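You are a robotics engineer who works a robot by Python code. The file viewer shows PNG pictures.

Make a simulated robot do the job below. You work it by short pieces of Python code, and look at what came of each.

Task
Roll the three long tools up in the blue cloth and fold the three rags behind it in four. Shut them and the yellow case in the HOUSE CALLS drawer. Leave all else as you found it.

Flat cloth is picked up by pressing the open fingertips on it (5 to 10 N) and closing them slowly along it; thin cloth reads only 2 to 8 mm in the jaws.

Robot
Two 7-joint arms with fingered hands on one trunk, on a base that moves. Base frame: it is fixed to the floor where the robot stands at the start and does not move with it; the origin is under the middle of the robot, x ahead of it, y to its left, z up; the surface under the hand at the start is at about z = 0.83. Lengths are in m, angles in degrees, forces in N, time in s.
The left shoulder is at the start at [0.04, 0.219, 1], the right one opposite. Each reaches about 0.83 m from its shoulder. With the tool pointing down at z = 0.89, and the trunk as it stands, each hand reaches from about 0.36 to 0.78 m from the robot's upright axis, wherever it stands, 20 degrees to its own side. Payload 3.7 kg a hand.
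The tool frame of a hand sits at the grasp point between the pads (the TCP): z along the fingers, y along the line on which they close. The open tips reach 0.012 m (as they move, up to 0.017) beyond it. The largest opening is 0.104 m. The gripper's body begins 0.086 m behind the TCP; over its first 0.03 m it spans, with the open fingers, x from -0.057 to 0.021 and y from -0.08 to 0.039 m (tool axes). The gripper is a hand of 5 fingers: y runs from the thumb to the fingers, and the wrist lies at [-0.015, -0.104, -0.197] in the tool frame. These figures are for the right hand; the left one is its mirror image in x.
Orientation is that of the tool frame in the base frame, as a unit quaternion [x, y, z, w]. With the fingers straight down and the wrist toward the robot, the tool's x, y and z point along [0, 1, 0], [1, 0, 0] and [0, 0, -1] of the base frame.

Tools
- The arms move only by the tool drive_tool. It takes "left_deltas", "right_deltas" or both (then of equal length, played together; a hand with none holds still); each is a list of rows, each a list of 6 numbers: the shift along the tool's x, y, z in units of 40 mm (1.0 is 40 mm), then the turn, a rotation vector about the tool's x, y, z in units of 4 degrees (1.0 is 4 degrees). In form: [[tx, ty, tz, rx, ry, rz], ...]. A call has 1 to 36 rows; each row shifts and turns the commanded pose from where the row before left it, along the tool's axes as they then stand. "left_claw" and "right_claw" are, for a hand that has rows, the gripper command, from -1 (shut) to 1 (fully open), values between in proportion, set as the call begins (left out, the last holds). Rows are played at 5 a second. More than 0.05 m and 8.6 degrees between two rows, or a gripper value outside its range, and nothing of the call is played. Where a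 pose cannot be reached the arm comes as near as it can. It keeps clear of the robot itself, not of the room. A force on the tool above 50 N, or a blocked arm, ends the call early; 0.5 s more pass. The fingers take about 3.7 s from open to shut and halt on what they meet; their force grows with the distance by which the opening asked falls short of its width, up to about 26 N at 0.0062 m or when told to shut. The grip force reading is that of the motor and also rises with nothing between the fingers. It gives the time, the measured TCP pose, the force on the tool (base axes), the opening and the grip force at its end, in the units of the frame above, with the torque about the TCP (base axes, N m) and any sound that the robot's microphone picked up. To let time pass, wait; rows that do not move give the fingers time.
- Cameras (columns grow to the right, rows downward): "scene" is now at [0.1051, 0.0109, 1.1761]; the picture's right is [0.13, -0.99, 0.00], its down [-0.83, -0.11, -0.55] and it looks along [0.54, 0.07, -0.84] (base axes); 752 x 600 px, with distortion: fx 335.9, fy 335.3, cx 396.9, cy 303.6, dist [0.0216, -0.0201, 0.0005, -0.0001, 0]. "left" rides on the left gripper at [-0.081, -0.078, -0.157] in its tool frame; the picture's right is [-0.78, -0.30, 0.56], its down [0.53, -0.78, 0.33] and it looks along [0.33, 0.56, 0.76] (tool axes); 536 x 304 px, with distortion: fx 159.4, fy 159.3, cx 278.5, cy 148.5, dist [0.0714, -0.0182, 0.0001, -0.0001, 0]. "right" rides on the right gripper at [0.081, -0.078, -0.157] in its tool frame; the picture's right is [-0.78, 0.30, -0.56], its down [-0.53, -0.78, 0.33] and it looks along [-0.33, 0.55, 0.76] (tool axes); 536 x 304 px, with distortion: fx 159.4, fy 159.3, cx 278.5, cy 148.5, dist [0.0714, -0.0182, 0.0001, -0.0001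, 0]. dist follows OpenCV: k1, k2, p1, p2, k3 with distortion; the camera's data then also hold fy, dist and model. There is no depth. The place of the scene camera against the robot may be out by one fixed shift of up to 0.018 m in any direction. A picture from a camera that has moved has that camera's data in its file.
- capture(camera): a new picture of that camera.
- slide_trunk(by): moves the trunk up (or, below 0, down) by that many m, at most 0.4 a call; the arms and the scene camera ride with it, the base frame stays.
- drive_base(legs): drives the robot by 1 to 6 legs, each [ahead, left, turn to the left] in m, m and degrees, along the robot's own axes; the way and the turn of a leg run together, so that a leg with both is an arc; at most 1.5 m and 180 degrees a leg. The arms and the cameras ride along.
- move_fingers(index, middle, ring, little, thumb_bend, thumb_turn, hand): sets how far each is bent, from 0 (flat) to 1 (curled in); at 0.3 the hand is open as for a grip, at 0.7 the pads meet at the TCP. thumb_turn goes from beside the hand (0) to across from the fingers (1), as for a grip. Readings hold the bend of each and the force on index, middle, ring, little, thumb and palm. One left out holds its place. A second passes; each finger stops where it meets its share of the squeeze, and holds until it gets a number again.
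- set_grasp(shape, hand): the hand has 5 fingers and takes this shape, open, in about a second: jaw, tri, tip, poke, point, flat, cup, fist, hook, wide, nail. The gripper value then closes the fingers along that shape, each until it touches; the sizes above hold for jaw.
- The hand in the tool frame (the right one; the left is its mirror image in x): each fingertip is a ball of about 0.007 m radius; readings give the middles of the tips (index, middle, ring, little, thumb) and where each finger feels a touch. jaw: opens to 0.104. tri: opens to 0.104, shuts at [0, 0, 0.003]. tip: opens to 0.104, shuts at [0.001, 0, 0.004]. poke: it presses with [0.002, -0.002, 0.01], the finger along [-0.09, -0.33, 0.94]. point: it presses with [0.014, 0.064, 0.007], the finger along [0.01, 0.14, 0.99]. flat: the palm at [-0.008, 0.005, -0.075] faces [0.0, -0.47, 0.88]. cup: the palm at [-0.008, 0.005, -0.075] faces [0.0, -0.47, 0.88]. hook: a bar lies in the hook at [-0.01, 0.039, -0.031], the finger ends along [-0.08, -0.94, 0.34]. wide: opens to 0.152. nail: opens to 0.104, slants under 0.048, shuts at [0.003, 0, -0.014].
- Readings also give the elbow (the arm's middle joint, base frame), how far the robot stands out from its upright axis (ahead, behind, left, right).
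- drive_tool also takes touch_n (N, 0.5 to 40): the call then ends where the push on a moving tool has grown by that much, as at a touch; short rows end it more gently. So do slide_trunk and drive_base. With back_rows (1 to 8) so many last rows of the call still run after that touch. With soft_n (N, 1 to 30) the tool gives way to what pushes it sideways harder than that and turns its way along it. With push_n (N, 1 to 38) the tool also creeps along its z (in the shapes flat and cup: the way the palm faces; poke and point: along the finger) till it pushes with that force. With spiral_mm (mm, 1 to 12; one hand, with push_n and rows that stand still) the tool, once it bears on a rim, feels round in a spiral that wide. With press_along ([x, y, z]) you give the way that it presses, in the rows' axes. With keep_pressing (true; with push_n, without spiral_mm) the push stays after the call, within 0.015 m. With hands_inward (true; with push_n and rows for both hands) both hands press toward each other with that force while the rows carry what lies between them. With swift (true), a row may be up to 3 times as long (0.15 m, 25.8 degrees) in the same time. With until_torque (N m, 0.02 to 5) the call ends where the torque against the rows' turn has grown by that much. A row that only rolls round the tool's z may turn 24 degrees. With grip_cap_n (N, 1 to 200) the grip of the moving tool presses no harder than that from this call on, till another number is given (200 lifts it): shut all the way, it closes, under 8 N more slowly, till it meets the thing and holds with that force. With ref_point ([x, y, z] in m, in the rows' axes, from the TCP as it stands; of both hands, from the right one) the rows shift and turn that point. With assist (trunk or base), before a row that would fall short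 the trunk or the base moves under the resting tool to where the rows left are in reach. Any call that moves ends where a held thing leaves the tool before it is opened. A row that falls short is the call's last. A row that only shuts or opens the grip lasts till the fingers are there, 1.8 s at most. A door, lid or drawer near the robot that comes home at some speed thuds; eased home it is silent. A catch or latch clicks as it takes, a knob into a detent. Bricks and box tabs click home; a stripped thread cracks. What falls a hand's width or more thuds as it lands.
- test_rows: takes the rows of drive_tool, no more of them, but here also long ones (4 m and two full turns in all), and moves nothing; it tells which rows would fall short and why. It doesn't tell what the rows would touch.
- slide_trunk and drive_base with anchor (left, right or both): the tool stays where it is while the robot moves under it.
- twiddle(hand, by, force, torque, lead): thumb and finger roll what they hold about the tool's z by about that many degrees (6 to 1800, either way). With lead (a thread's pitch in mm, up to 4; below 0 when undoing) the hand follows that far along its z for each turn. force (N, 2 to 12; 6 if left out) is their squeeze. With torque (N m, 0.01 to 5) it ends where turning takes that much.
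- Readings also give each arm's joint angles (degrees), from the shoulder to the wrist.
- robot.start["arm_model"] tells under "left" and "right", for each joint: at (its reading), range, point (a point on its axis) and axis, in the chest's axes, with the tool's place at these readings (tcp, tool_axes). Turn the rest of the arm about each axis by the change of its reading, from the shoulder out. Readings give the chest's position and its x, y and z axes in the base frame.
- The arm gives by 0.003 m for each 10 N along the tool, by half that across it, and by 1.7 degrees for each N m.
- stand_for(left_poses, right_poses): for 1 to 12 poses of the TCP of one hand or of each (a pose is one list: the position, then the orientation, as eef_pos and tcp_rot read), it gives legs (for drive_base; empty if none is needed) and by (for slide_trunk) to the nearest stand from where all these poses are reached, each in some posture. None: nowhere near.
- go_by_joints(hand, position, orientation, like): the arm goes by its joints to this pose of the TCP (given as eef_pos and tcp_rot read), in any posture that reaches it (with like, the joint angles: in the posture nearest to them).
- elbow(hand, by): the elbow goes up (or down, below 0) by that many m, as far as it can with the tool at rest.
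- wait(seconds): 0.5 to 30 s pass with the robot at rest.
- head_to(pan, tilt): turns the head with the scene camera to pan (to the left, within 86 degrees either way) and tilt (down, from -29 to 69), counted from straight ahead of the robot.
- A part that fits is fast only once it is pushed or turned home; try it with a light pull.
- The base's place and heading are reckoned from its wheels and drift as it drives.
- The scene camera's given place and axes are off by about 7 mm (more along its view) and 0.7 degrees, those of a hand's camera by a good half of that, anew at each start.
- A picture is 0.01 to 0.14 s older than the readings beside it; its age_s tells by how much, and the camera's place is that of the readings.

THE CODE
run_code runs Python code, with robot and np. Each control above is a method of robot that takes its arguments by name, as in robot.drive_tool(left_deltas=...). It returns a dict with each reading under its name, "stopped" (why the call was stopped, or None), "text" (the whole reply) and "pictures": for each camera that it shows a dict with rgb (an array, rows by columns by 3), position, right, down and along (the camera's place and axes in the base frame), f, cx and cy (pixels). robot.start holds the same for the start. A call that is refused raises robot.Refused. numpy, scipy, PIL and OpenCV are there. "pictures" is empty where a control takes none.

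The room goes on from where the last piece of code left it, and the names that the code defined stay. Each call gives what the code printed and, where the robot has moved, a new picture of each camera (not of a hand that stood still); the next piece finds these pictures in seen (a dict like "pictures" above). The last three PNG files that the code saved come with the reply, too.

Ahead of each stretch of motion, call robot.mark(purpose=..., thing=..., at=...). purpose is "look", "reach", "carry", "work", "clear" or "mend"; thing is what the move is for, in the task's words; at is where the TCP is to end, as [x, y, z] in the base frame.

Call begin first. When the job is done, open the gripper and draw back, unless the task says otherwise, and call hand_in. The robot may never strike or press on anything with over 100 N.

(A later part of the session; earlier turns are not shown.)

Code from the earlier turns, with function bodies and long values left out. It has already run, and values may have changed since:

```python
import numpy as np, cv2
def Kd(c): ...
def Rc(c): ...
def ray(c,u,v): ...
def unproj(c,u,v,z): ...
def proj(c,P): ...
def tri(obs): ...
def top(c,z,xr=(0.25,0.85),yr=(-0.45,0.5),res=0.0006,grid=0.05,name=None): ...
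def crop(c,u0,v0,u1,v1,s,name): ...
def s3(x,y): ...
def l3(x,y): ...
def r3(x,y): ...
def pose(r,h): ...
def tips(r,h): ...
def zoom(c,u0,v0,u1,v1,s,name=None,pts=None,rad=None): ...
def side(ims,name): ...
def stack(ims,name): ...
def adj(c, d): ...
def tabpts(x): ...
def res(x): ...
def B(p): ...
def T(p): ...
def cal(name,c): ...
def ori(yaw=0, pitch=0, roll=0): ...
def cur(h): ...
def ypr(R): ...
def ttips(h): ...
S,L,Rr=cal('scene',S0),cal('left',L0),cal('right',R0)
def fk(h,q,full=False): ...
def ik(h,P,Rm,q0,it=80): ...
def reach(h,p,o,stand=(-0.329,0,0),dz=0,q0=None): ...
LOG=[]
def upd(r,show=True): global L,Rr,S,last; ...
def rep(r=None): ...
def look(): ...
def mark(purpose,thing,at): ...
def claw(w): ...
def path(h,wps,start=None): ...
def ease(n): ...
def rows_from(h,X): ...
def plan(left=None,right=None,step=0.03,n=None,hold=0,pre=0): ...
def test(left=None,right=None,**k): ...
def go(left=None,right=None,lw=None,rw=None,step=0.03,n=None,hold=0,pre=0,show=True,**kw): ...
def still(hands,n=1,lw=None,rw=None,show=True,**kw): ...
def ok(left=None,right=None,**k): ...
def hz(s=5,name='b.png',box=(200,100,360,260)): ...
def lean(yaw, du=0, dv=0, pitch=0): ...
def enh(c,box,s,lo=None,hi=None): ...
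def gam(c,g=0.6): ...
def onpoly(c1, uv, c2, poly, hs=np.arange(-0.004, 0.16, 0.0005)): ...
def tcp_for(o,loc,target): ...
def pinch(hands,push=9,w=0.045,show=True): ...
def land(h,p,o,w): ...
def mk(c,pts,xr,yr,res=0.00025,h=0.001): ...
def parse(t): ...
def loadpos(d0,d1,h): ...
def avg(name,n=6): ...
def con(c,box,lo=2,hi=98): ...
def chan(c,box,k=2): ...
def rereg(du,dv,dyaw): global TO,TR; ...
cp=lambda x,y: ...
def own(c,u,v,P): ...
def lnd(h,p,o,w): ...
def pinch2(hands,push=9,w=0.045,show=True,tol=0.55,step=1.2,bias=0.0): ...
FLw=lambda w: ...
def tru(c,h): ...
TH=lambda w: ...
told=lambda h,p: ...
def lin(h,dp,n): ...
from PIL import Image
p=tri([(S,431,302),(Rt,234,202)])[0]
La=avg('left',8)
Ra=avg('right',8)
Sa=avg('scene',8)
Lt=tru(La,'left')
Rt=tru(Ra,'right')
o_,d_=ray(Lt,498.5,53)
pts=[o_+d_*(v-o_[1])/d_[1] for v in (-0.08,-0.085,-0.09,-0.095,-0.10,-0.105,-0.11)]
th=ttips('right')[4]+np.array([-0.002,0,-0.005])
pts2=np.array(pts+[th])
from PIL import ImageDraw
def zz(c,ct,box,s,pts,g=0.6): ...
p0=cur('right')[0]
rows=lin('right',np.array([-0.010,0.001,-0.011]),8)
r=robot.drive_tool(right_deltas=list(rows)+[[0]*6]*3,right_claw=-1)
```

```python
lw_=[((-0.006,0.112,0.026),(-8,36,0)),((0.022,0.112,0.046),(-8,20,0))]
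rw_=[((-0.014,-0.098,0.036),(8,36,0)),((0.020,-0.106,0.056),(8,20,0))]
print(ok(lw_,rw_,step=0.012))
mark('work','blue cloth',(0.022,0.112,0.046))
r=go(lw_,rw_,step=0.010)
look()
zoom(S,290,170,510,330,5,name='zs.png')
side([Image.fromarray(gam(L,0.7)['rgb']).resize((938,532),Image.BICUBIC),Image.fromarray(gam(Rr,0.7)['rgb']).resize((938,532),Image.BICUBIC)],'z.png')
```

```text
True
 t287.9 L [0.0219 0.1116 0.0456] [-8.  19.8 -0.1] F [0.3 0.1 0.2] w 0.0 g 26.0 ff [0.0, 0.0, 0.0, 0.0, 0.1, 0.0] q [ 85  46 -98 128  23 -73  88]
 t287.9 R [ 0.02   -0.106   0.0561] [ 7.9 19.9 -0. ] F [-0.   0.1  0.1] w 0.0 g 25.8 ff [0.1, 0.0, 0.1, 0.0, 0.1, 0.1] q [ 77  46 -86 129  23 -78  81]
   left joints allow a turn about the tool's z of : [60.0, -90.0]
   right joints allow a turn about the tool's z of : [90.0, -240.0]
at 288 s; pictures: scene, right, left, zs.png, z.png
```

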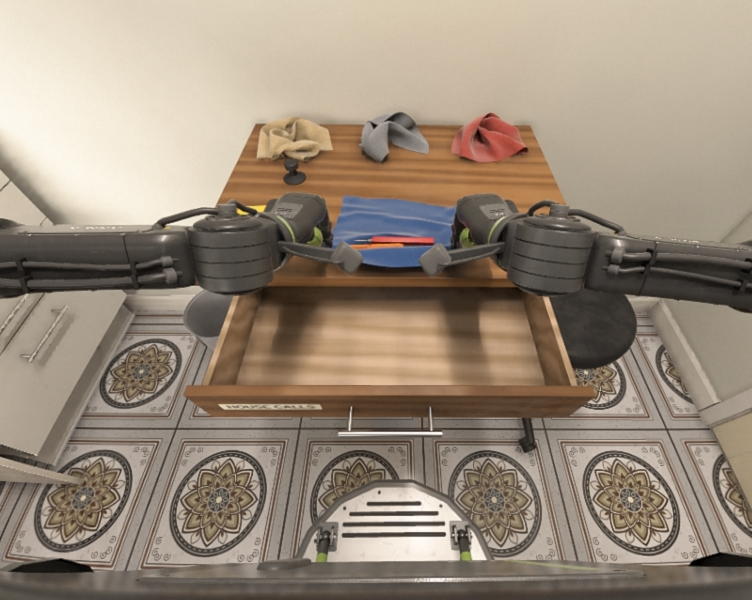

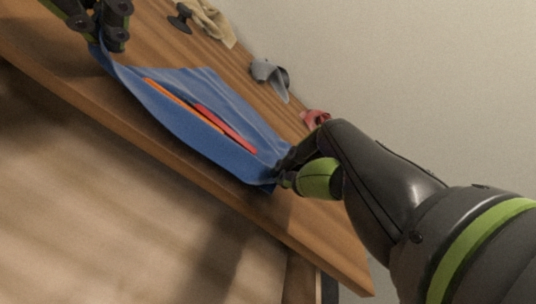

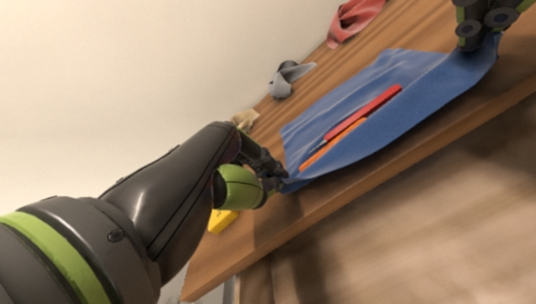

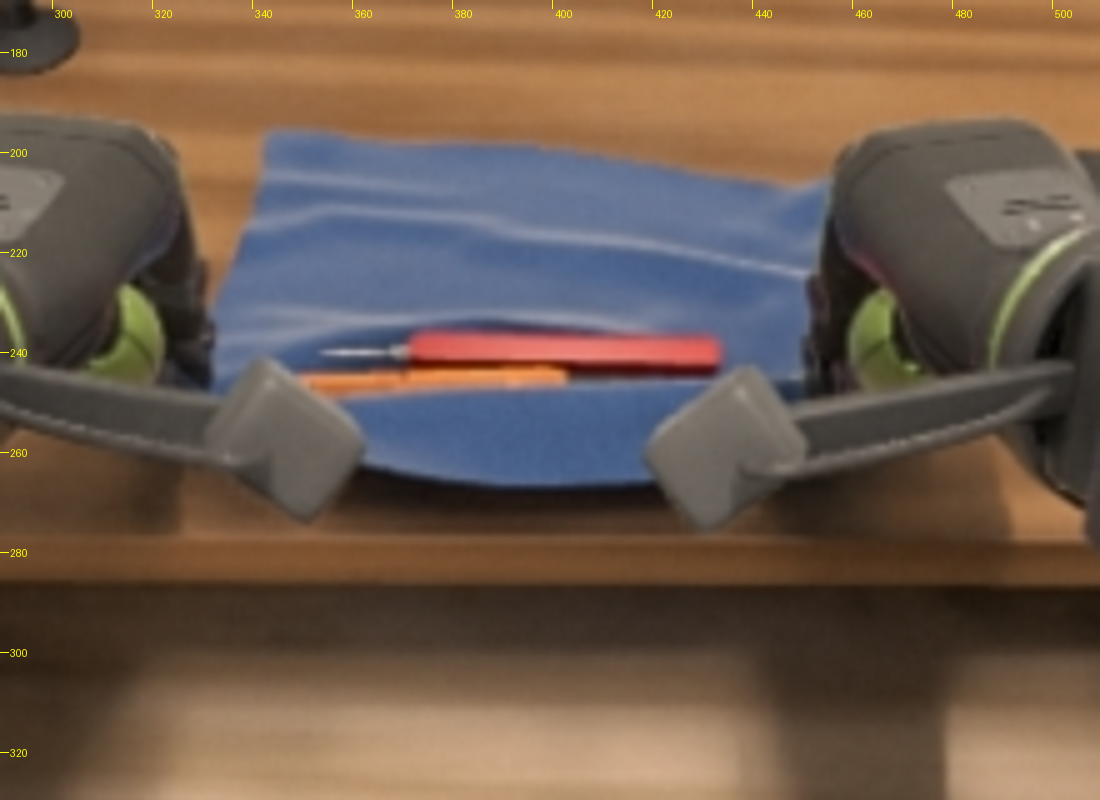

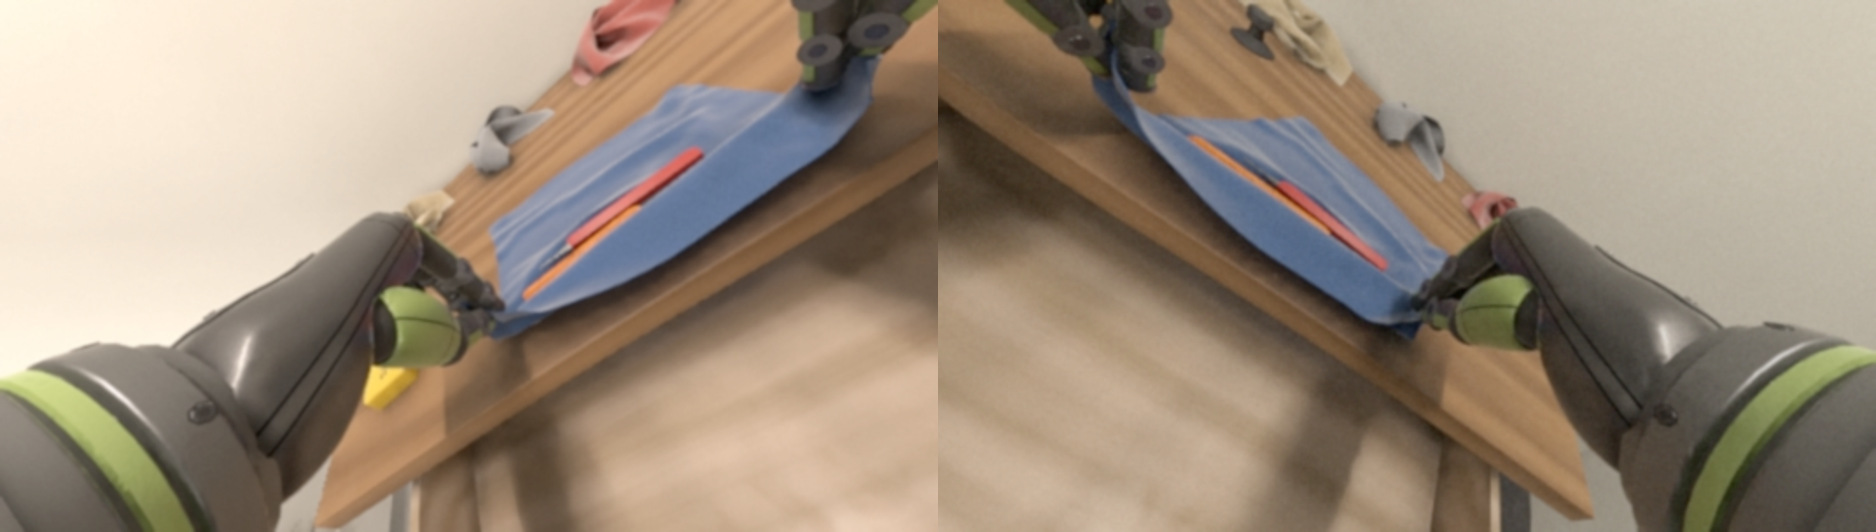

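```python
lw_=[((0.058,0.115,0.049),(-8,8,0)),((0.088,0.115,0.036),(-8,0,0)),((0.101,0.115,0.021),(-8,-4,0))]
rw_=[((0.061,-0.112,0.058),(8,8,0)),((0.093,-0.113,0.045),(8,0,0)),((0.106,-0.113,0.030),(8,-4,0))]
print(ok(lw_,rw_,step=0.012))
mark('work','blue cloth',(0.101,0.115,0.021))
r=go(lw_,rw_,step=0.009)
look()
zoom(S,290,170,510,330,5,name='zs.png')
side([Image.fromarray(gam(L,0.7)['rgb']).resize((938,532),Image.BICUBIC),Image.fromarray(gam(Rr,0.7)['rgb']).resize((938,532),Image.BICUBIC)],'z.png')
```

```text
True
 t293.9 L [0.1009 0.1139 0.0225] [-8.3 -3.7 -0. ] F [ 0.5 -2.9  0.5] w 0.0 g 26.0 ff [0.1, 0.1, 0.1, 0.0, 0.0, 0.0] q [ 90  34 -96  93  62 -64  59]
 t293.9 R [ 0.1064 -0.1123  0.0304] [ 8.1 -4.1  0.1] F [0.2 2.6 0.1] w 0.0 g 26.2 ff [0.1, 0.0, 0.0, 0.1, 0.0, 0.0] q [ 83  33 -84  92  58 -71  54]
   left joints allow a turn about the tool's z of : [110.0, -120.0]
   right joints allow a turn about the tool's z of : [110.0, -100.0]
at 294 s; pictures: scene, right, left, zs.png, z.png
```

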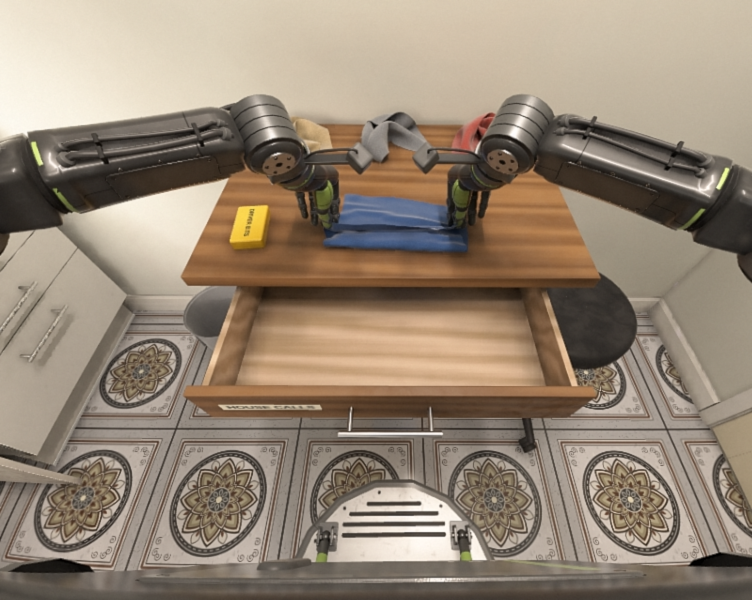

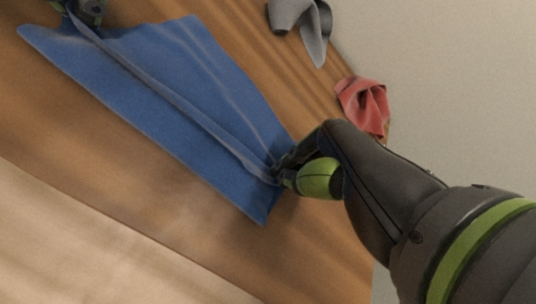

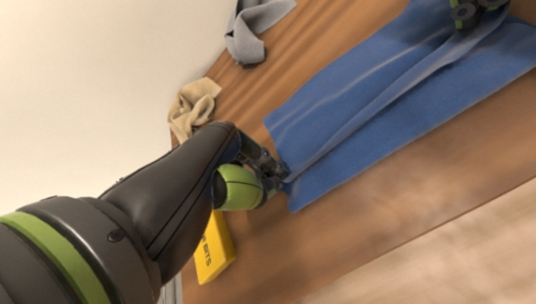

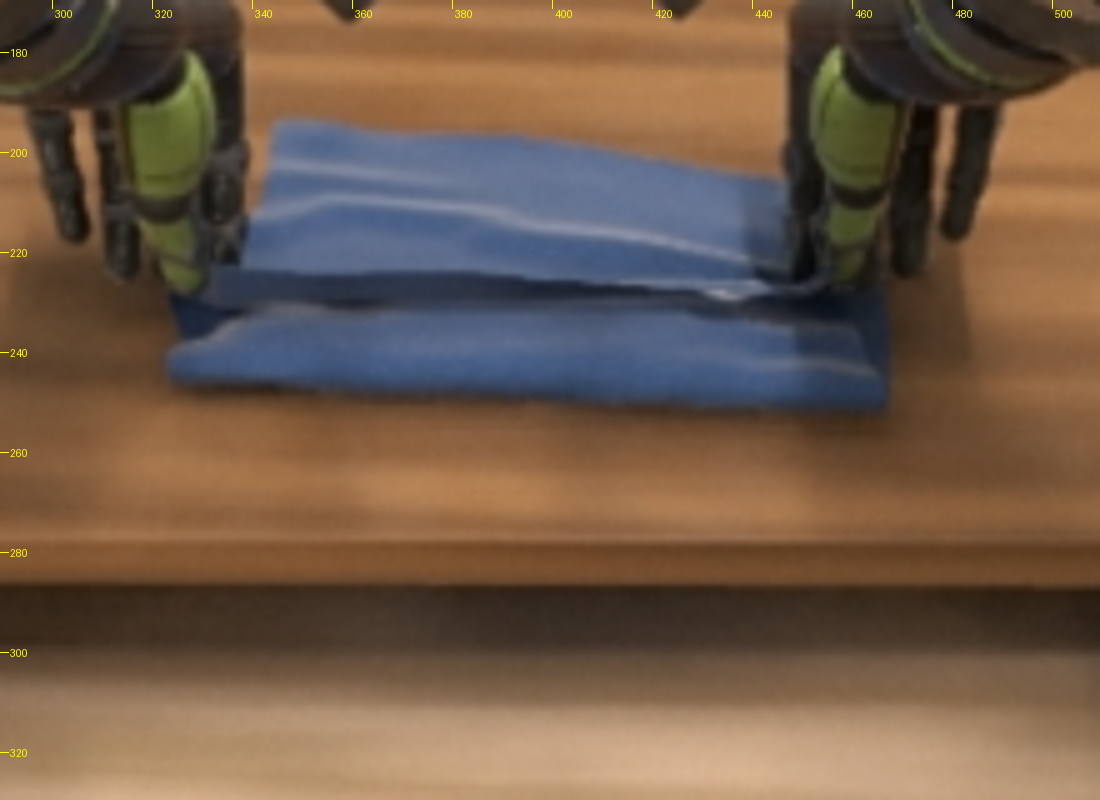

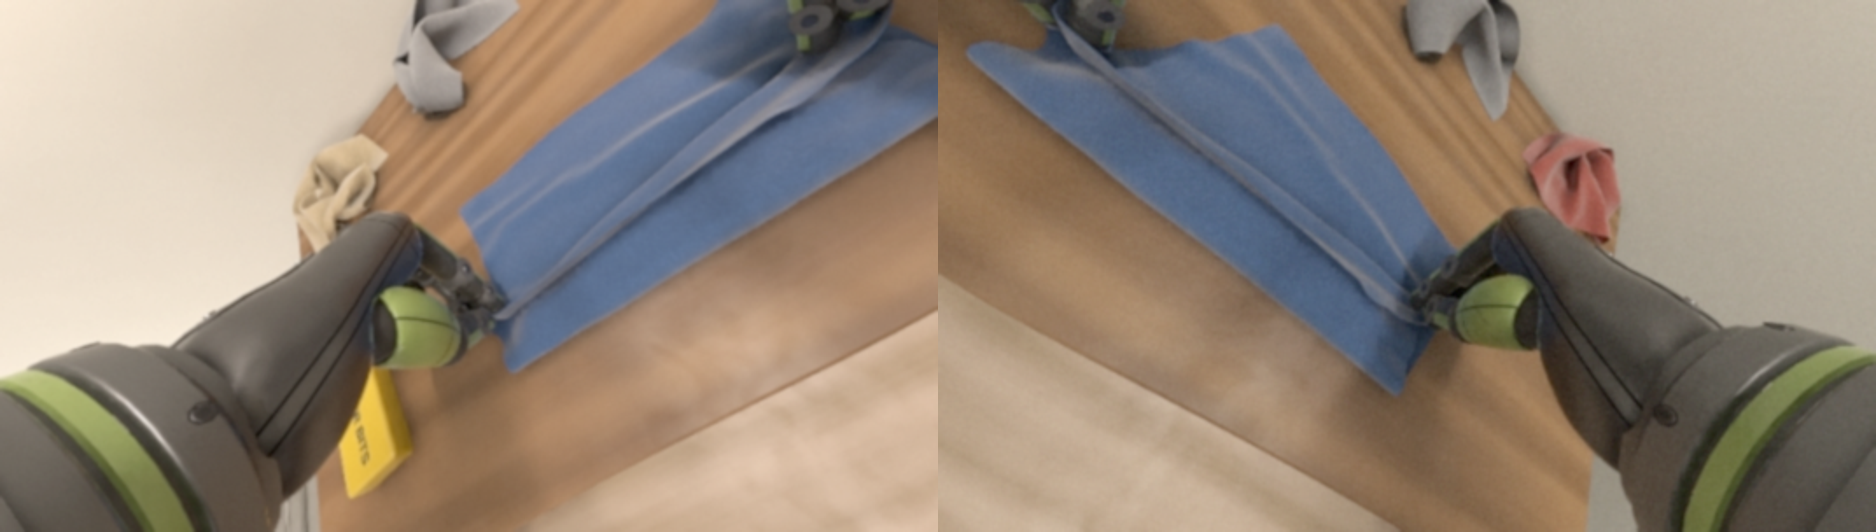

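```python
La=avg('left',8);Ra=avg('right',8);Sa=avg('scene',8)
Lt=tru(La,'left');Rt=tru(Ra,'right')
a=top(gam(Sa,0.8),0.012,(0.0,0.25),(-0.16,0.16),res=0.00035,grid=0.025)
b=top(gam(Lt,0.7),0.012,(0.0,0.25),(-0.16,0.16),res=0.00035,grid=0.025)
c=top(gam(Rt,0.7),0.012,(0.0,0.25),(-0.16,0.16),res=0.00035,grid=0.025)
side([b,c],'z.png');a.save('t.png')
print(tri([(Lt,293,212),(Rt,17,29),(Sa,323,244)]))
print(tri([(Rt,263,225),(Sa,466,251)]))
```

```text
(array([0.0694, 0.1219, 0.0097]), [0.0009, 0.0019, 0.0012])
(array([ 0.0553, -0.13  ,  0.0068]), [0.0002, 0.0002])
at 296 s; pictures: z.png, t.png
```

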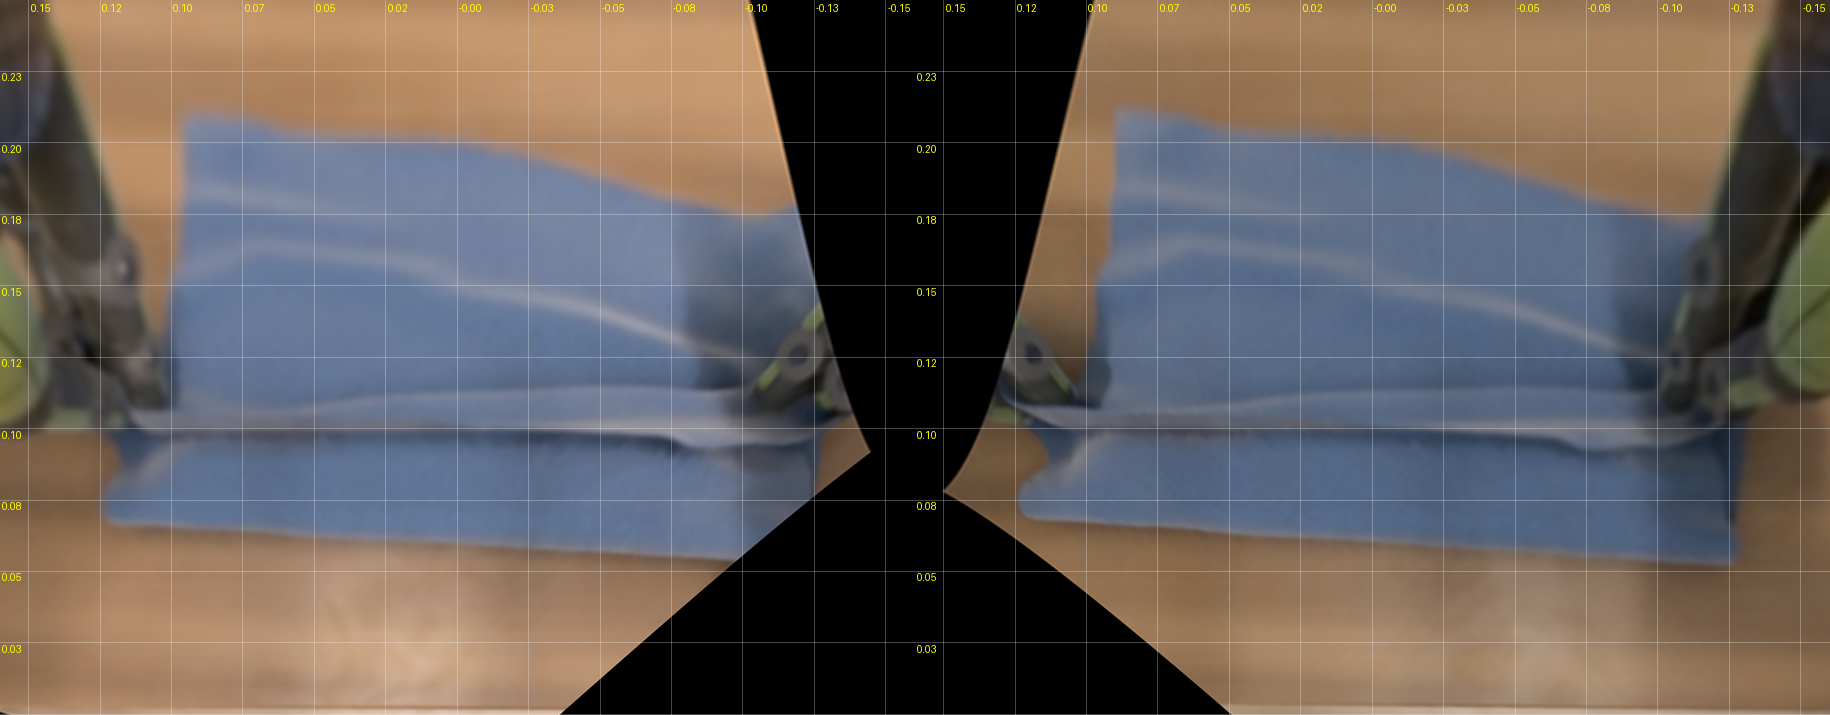

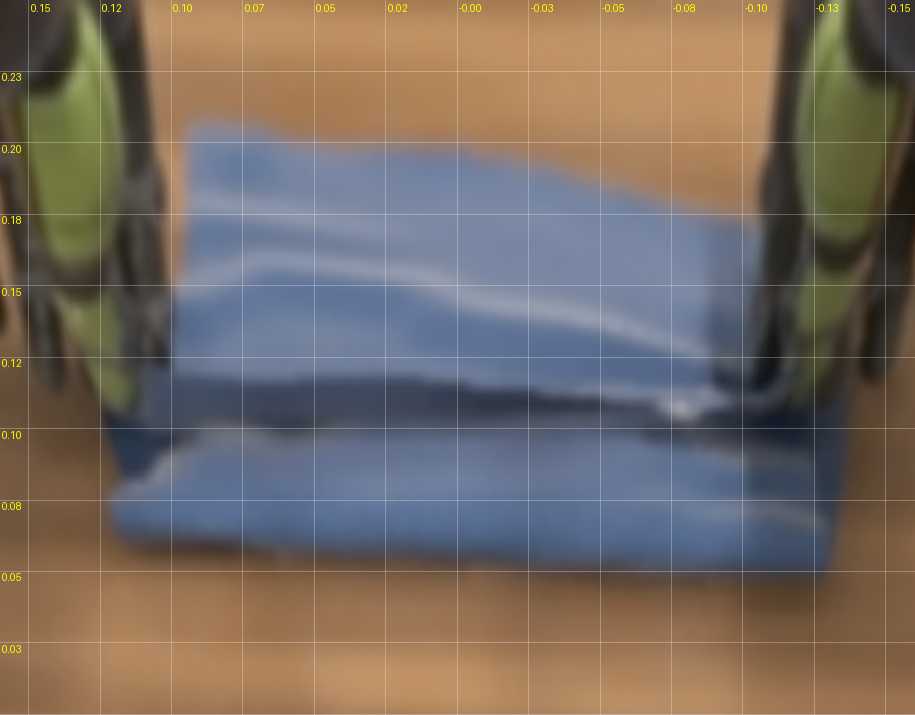

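```python
lw_=[((0.108,0.113,0.0135),(-8,-20,0))]
rw_=[((0.111,-0.111,0.0215),(8,-20,0))]
print(ok(lw_,rw_,step=0.012))
mark('work','blue cloth',(0.108,0.113,0.0135))
r=go(lw_,rw_,n=7)
look()
zoom(S,290,170,510,330,5,name='zs.png')
side([Image.fromarray(gam(L,0.7)['rgb']).resize((938,532),Image.BICUBIC),Image.fromarray(gam(Rr,0.7)['rgb']).resize((938,532),Image.BICUBIC)],'z.png')
```

```text
True
 t297.3 L [0.1084 0.1129 0.0135] [ -7.9 -20.2  -0.1] F [-0.  -2.7  1.2] w 0.0 g 26.1 ff [0.0, 0.0, 0.1, 0.1, 0.0, 0.0] q [ 91  25 -95  72  81 -72  42]
 t297.3 R [ 0.1111 -0.1104  0.022 ] [  7.7 -20.    0.2] F [0.4 2.4 0.9] w 0.0 g 25.6 ff [0.0, 0.0, 0.0, 0.1, 0.0, 0.1] q [ 85  24 -83  72  73 -80  40]
   left joints allow a turn about the tool's z of : [70.0, -80.0]
   right joints allow a turn about the tool's z of : [80.0, -70.0]
at 297 s; pictures: scene, right, left, zs.png, z.png
```

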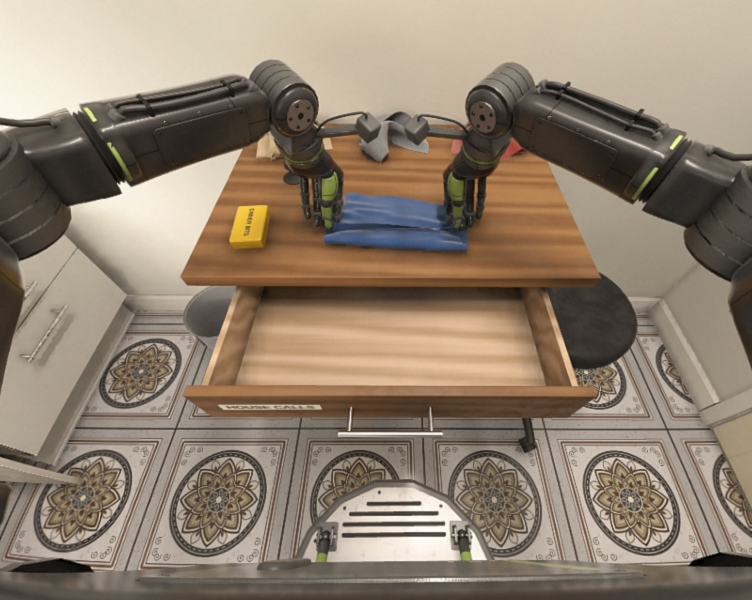

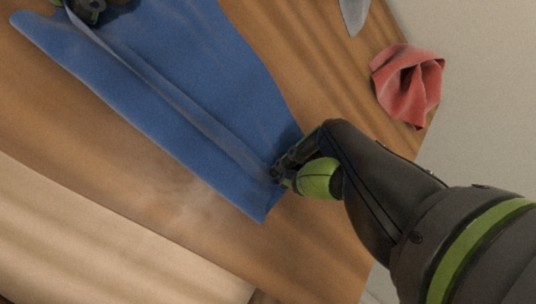

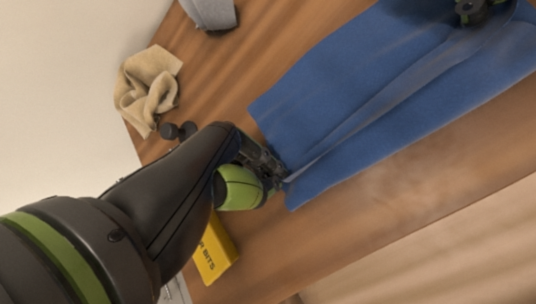

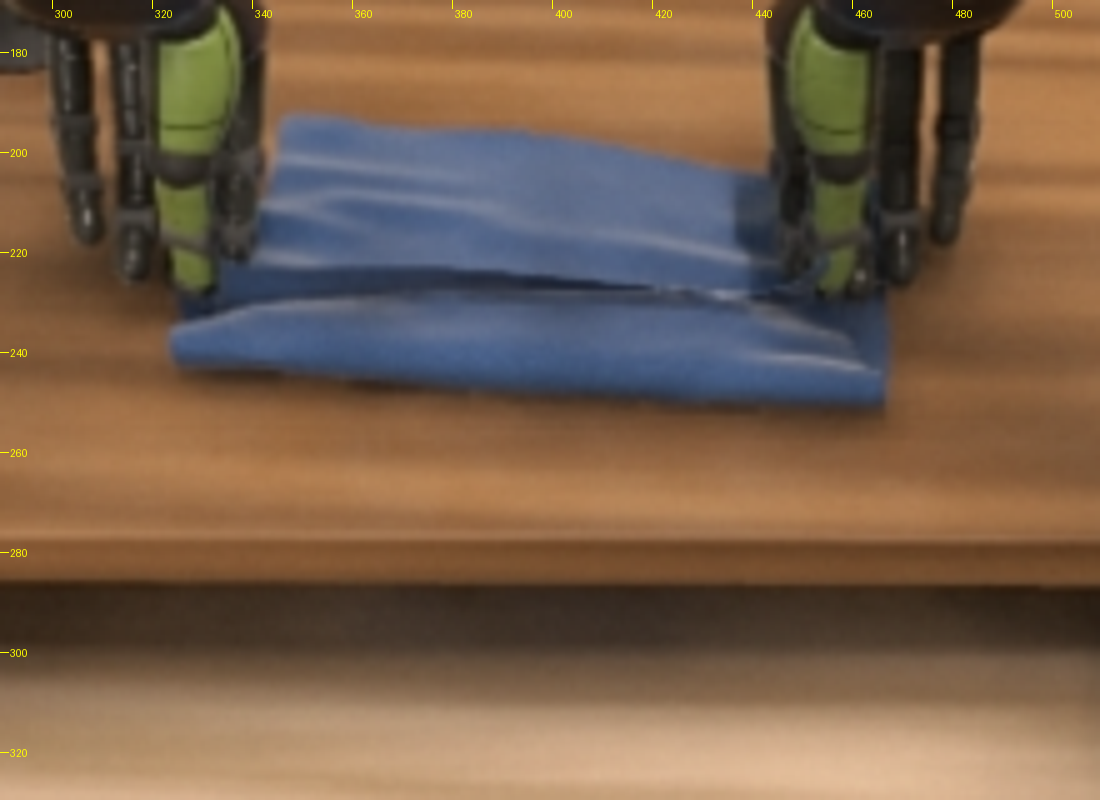

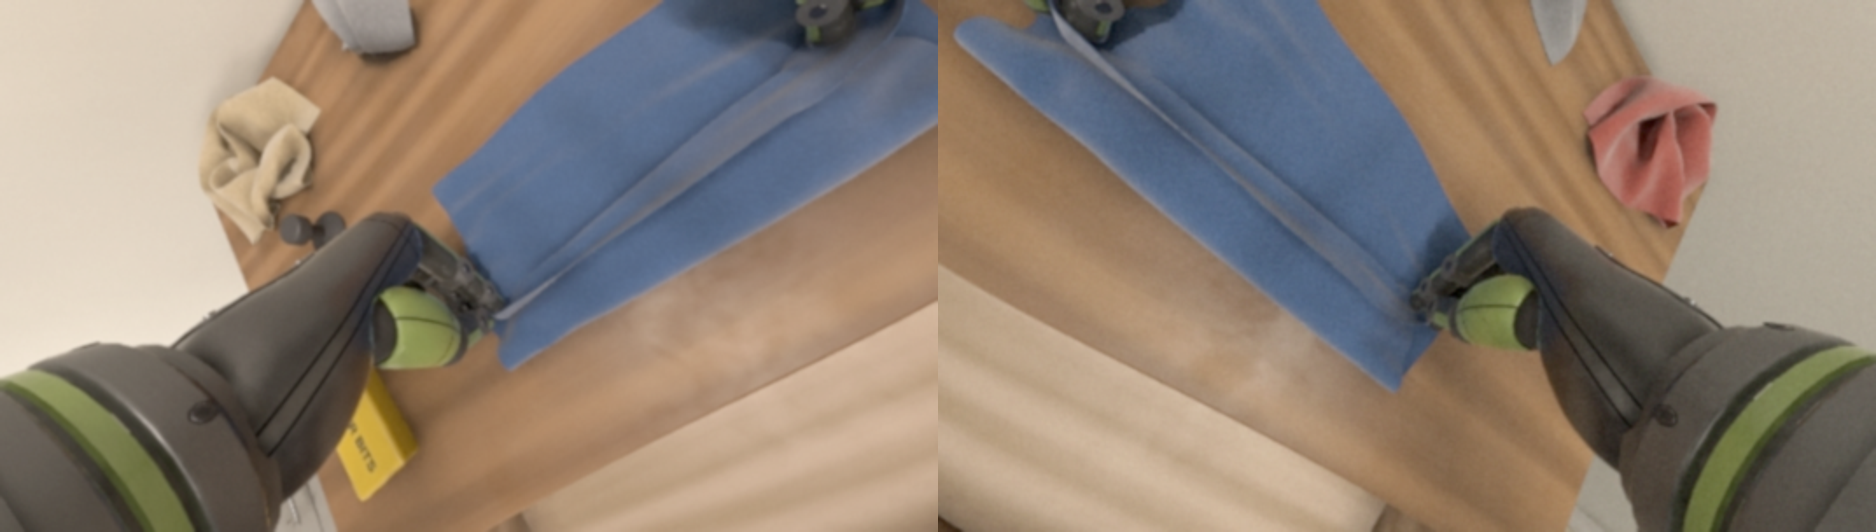

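```python
import dis,io
def brief(f):
    out=[]
    for i in dis.get_instructions(f):
        if i.starts_line: out.append('\n')
        if i.opname.startswith(('LOAD_','STORE_')) or i.opname in('BINARY_OP','COMPARE_OP','KW_NAMES'): 
            s=i.argrepr.replace('NULL|self + ','.').replace('NULL + ','')
            if i.opname.startswith('STORE_'): s='=>'+s
            if 'code object' in s: s='<c>'
            out.append(s)
        elif i.opname.startswith('CALL'): out.append('()')
    print(' '.join(out))
brief(pinch2);brief(loadpos);brief(still);brief(lnd);brief(lean);brief(ori)
```

```text
dict + NULL last () =>d0 =>kw 
 len + NULL hands () 1 bool(==) cur + NULL hands 0 () 1 inv + NULL|self () apply + NULL|self (0, 0, -1) () a =>a float + NULL a () =>a kw 'press_along' => 
 still + NULL hands 3 push False ('n', 'push_n', 'show') kw () 
 range + NULL 3 () =>it 
 =>a False =>need 
 hands =>h 
 loadpos + NULL d0 last h () =>x, y =>F last h '_width' + 2 / 0.0075 + =>half 
 print + NULL h 'load at' x, y 'of' round + NULL half 3 () F ypr + NULL cur + NULL h () 1 () cur + NULL h () 0 () 
 0.0 =>rx 
 abs + NULL y, bias half * - () tol half * bool(>) np sign + NULL|self y, bias half * - () step * =>rx True =>need 
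 0 0 0 rx 4 / 0 0 0.0 6 * a, h '_deltas' + => 
 
 need it 2 bool(==) 
 robot drive_tool () a 'push_n' push kw () =>r LOG append + NULL|self r 'text' () upd + NULL r False () 
 
 hands h =>h, h 'left' bool(==) 'lw' 'rw' 0 =>k =>h 
 still + NULL hands int + NULL w 0.028 / 5 * () 2 + push, show ('n', 'push_n', 'show') k kw () =>r 
 hands =>h 
 np array + NULL|self last h '_fingertips' + () =>f print + NULL h 'gap index/middle - thumb' np round + NULL|self f None 2 1 f (4, 1) - 4 () 'thumb' f 4 () 
 
 r 
 
 =>a 
 
 =>h

 
 np array + NULL|self d1, h '_wrist_force' + () d0, h '_wrist_force' + - =>F np array + NULL|self d1, h '_wrist_torque' + () d0, h '_wrist_torque' + - =>Tq 
 Rot from_quat + NULL|self d1, h '_tcp_rot' + () =>R, R inv + NULL|self () apply + NULL|self F () =>F, R inv + NULL|self () apply + NULL|self Tq () =>Tq 
 0.011 =>z 
 Tq 0 z, F 1 * + F 2 / =>y, z F 0 * Tq 1 - F 2 / =>x 
 np round + NULL|self x, y 4 () np round + NULL|self F 1 ()

 
 hands h =>h, h '_deltas' + 0.0 6 * n * =>a =>h 
 lw claw + NULL lw () a 'left_claw' => 
 rw claw + NULL rw () a 'right_claw' => 
 robot drive_tool () a kw () =>r LOG append + NULL|self r 'text' () upd + NULL r, show () r 
 
 =>h

 
 h 'right' bool(==) 1 -1 =>s 
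 np array + NULL|self s 0.0062 * w 2 / 0.007 + 0.004 s 0.0114 * w 2 / 0.007 + 0.004 s 0.028 * w 2 / 0.0075 + 0 0 w 2 / 0.0075 - 0.003 () =>f 
 np array + NULL|self p () ori + NULL o () apply + NULL|self f () +

 
 ypr + NULL Rot from_euler + NULL|self 'x' dv True ('degrees',) () Rot from_euler + NULL|self 'y' du True ('degrees',) () * ori + NULL yaw, pitch 0 () * ()

 
 Rot from_euler + NULL|self 'z' yaw True ('degrees',) () Rot from_euler + NULL|self 'x' roll True ('degrees',) () * Rot from_euler + NULL|self 'y' pitch True ('degrees',) () * R_DOWN *
at 297 s; pictures: none, as the robot has not moved
```

```python
mark('clear','blue cloth',(0.125,0.118,0.04))
lw_=[((0.110,0.110,0.015),(-8,-20,0))]
rw_=[((0.113,-0.108,0.023),(8,-20,0))]
r=go(lw_,rw_,n=2,hold=3,lw=0.016,rw=0.016,show=False)
lw_=[((0.122,0.118,0.034),(-12,-16,0)),((0.160,0.095,0.048),(-32,-4,0))]
rw_=[((0.124,-0.116,0.042),(12,-16,0)),((0.148,-0.118,0.056),(32,-4,0))]
print(ok(lw_,rw_))
mark('reach','blue cloth',(0.160,0.095,0.048))
r=go(lw_,rw_,step=0.016,lw=0.03,rw=0.03)
look()
Lt=tru(L,'left');Rt=tru(Rr,'right')
zoom(S,290,170,510,330,5,name='zs.png')
side([Image.fromarray(gam(L,0.7)['rgb']).resize((938,532),Image.BICUBIC),Image.fromarray(gam(Rr,0.7)['rgb']).resize((938,532),Image.BICUBIC)],'z.png')
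```

```text
True
 t301.7 L [0.16   0.0944 0.049 ] [-31.9  -4.    0.1] F [0.1 0.4 0.5] w 0.0292 g 0.1 ff [0.0, 0.0, 0.1, 0.0, 0.1, 0.0] q [ 89  26 -89  70  81 -58  14]
 t301.7 R [ 0.1472 -0.118   0.0565] [32.1 -3.9  0. ] F [ 0.2 -0.1 -0.1] w 0.0294 g 0.1 ff [0.0, 0.1, 0.0, 0.1, 0.1, 0.0] q [ 84  31 -79  75  76 -64  12]
   left joints allow a turn about the tool's z of : [50.0, -110.0]
   right joints allow a turn about the tool's z of : [120.0, -60.0]
at 302 s; pictures: scene, right, left, zs.png, z.png
```

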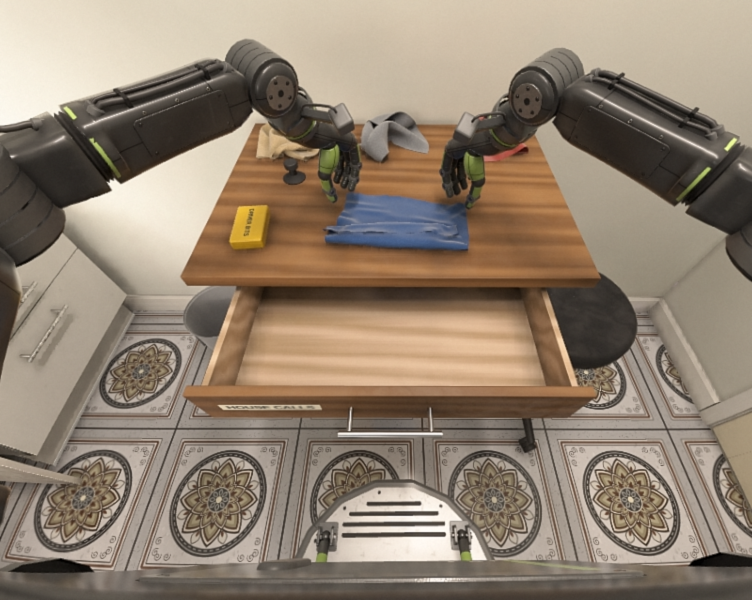

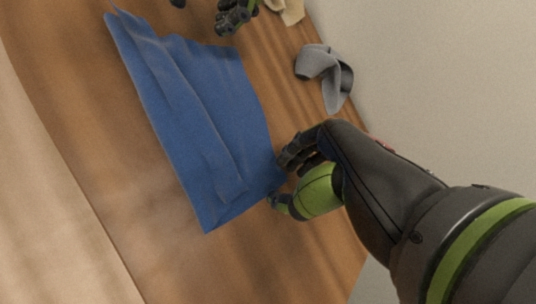

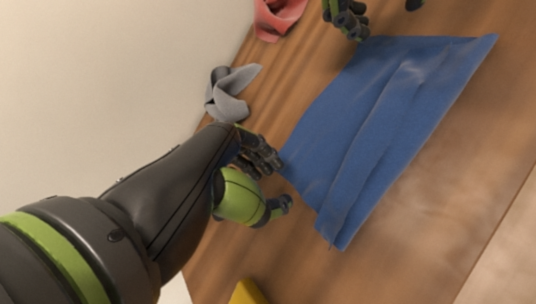

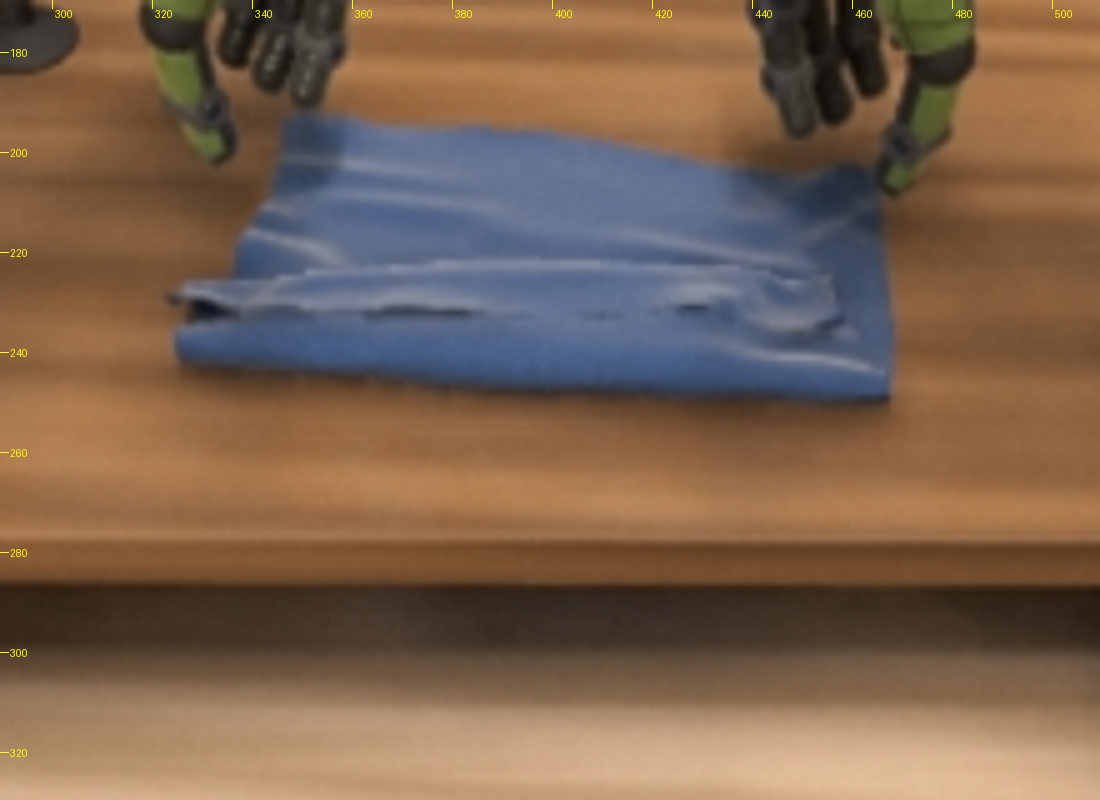

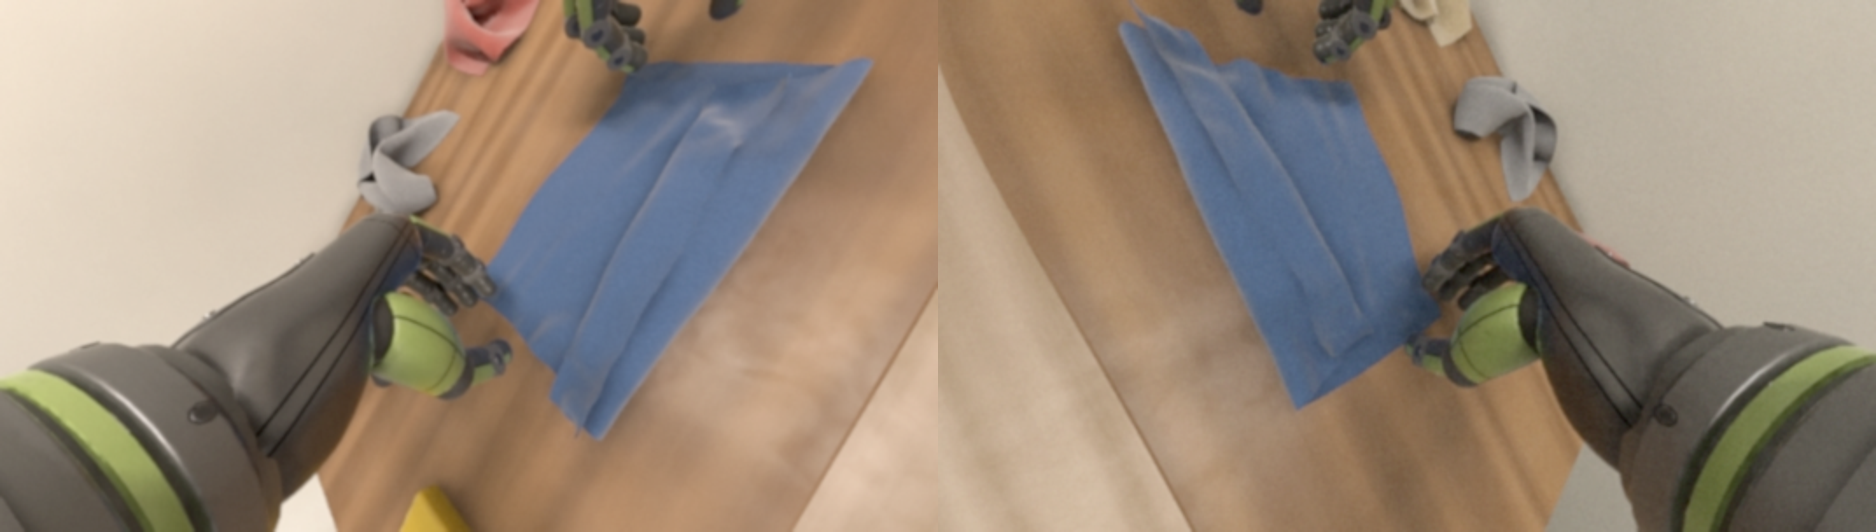

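```python
La=avg('left',8);Ra=avg('right',8);Sa=avg('scene',8)
Lt=tru(La,'left');Rt=tru(Ra,'right')
def enh(im,k=2.2):
    a=np.asarray(im).astype(float); m=a.mean((0,1)); return Image.fromarray(np.clip((a-m)*k+m+10,0,255).astype(np.uint8))
ims=[top(gam(c,0.8),0.0,(0.025,0.25),(-0.16,0.16),res=0.00035,grid=0.025) for c in (Sa,Lt,Rt)]
side([enh(ims[1]),enh(ims[2])],'z.png');enh(ims[0]).save('t.png')
for c in (Sa,Lt,Rt): print(ray(c,300,200)[0])
```

```text
[-0.3593 -0.0014  0.4324]
[0.0622 0.0569 0.2134]
[ 0.0443 -0.0844  0.2126]
at 302 s; pictures: z.png, t.png
```

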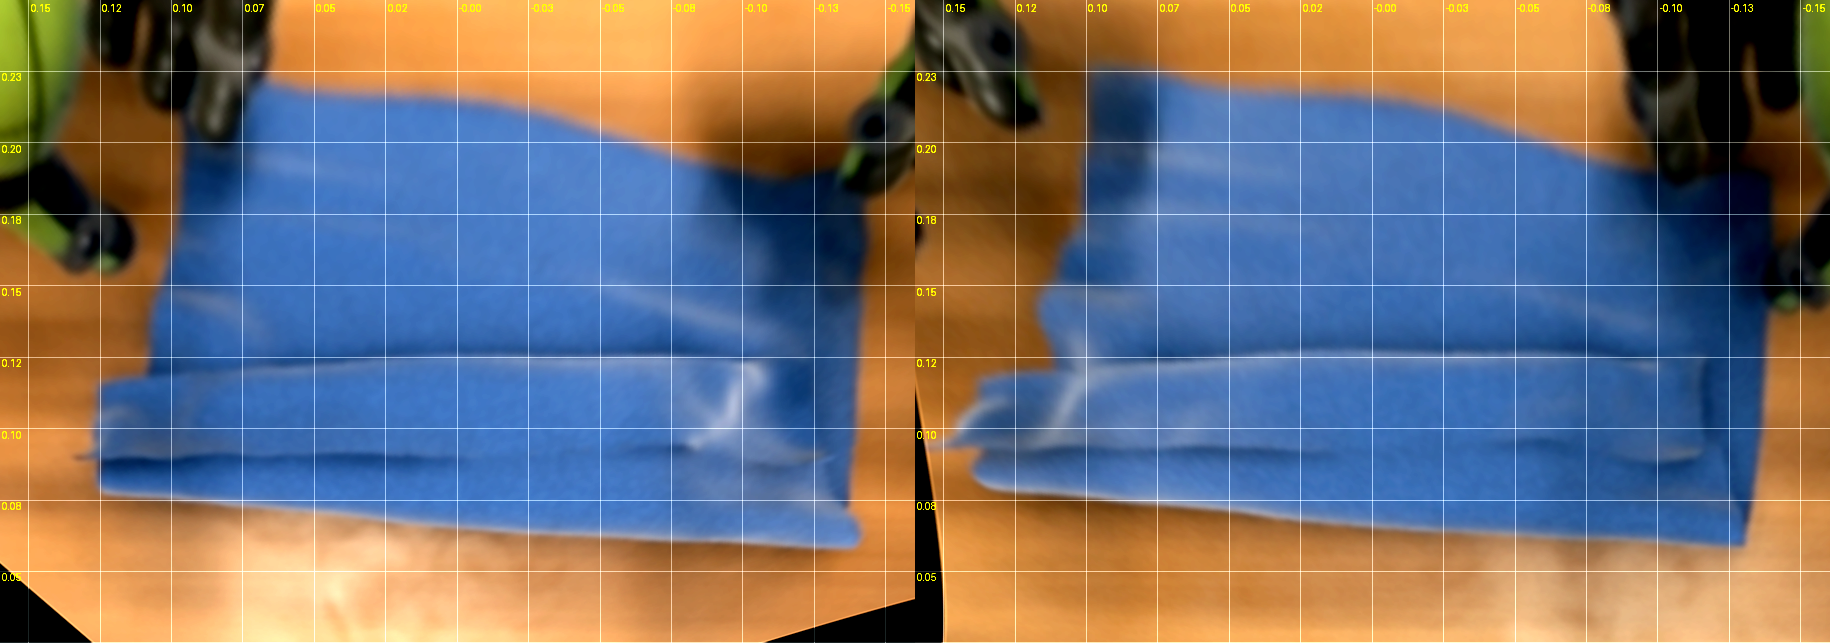

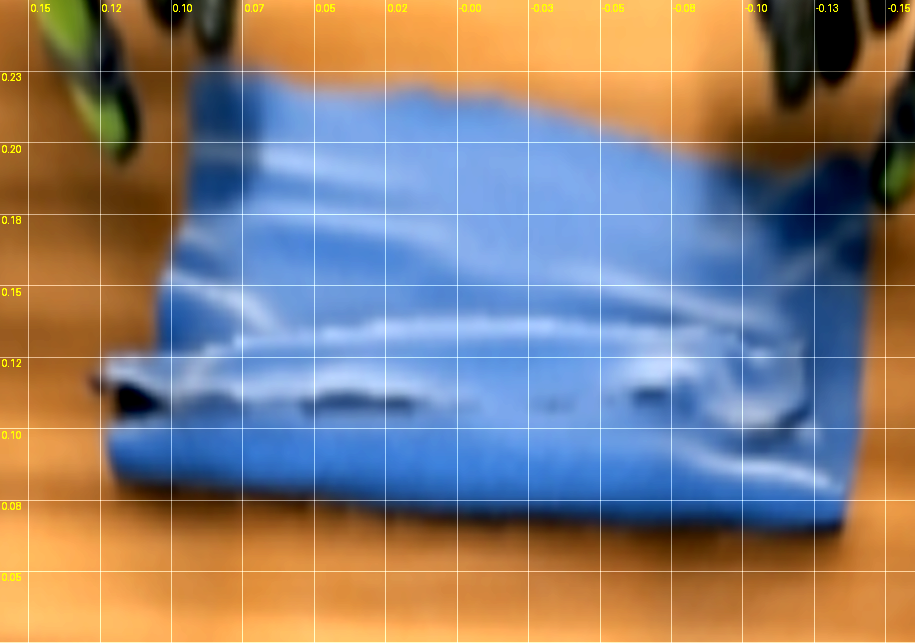

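```python
def ez(c,box,s,k=2.0): 
    return enh(zoom(gam(c,0.8),*box,s),k)
side([ez(La,(300,190,370,260),9),ez(Ra,(95,0,165,70),9),ez(Sa,(310,205,370,260),10)],'z.png')
side([ez(La,(420,20,510,100),7),ez(Ra,(185,165,265,240),8),ez(Sa,(420,205,480,260),10)],'z2.png')
```

```text
at 302 s; pictures: z.png, z2.png
```

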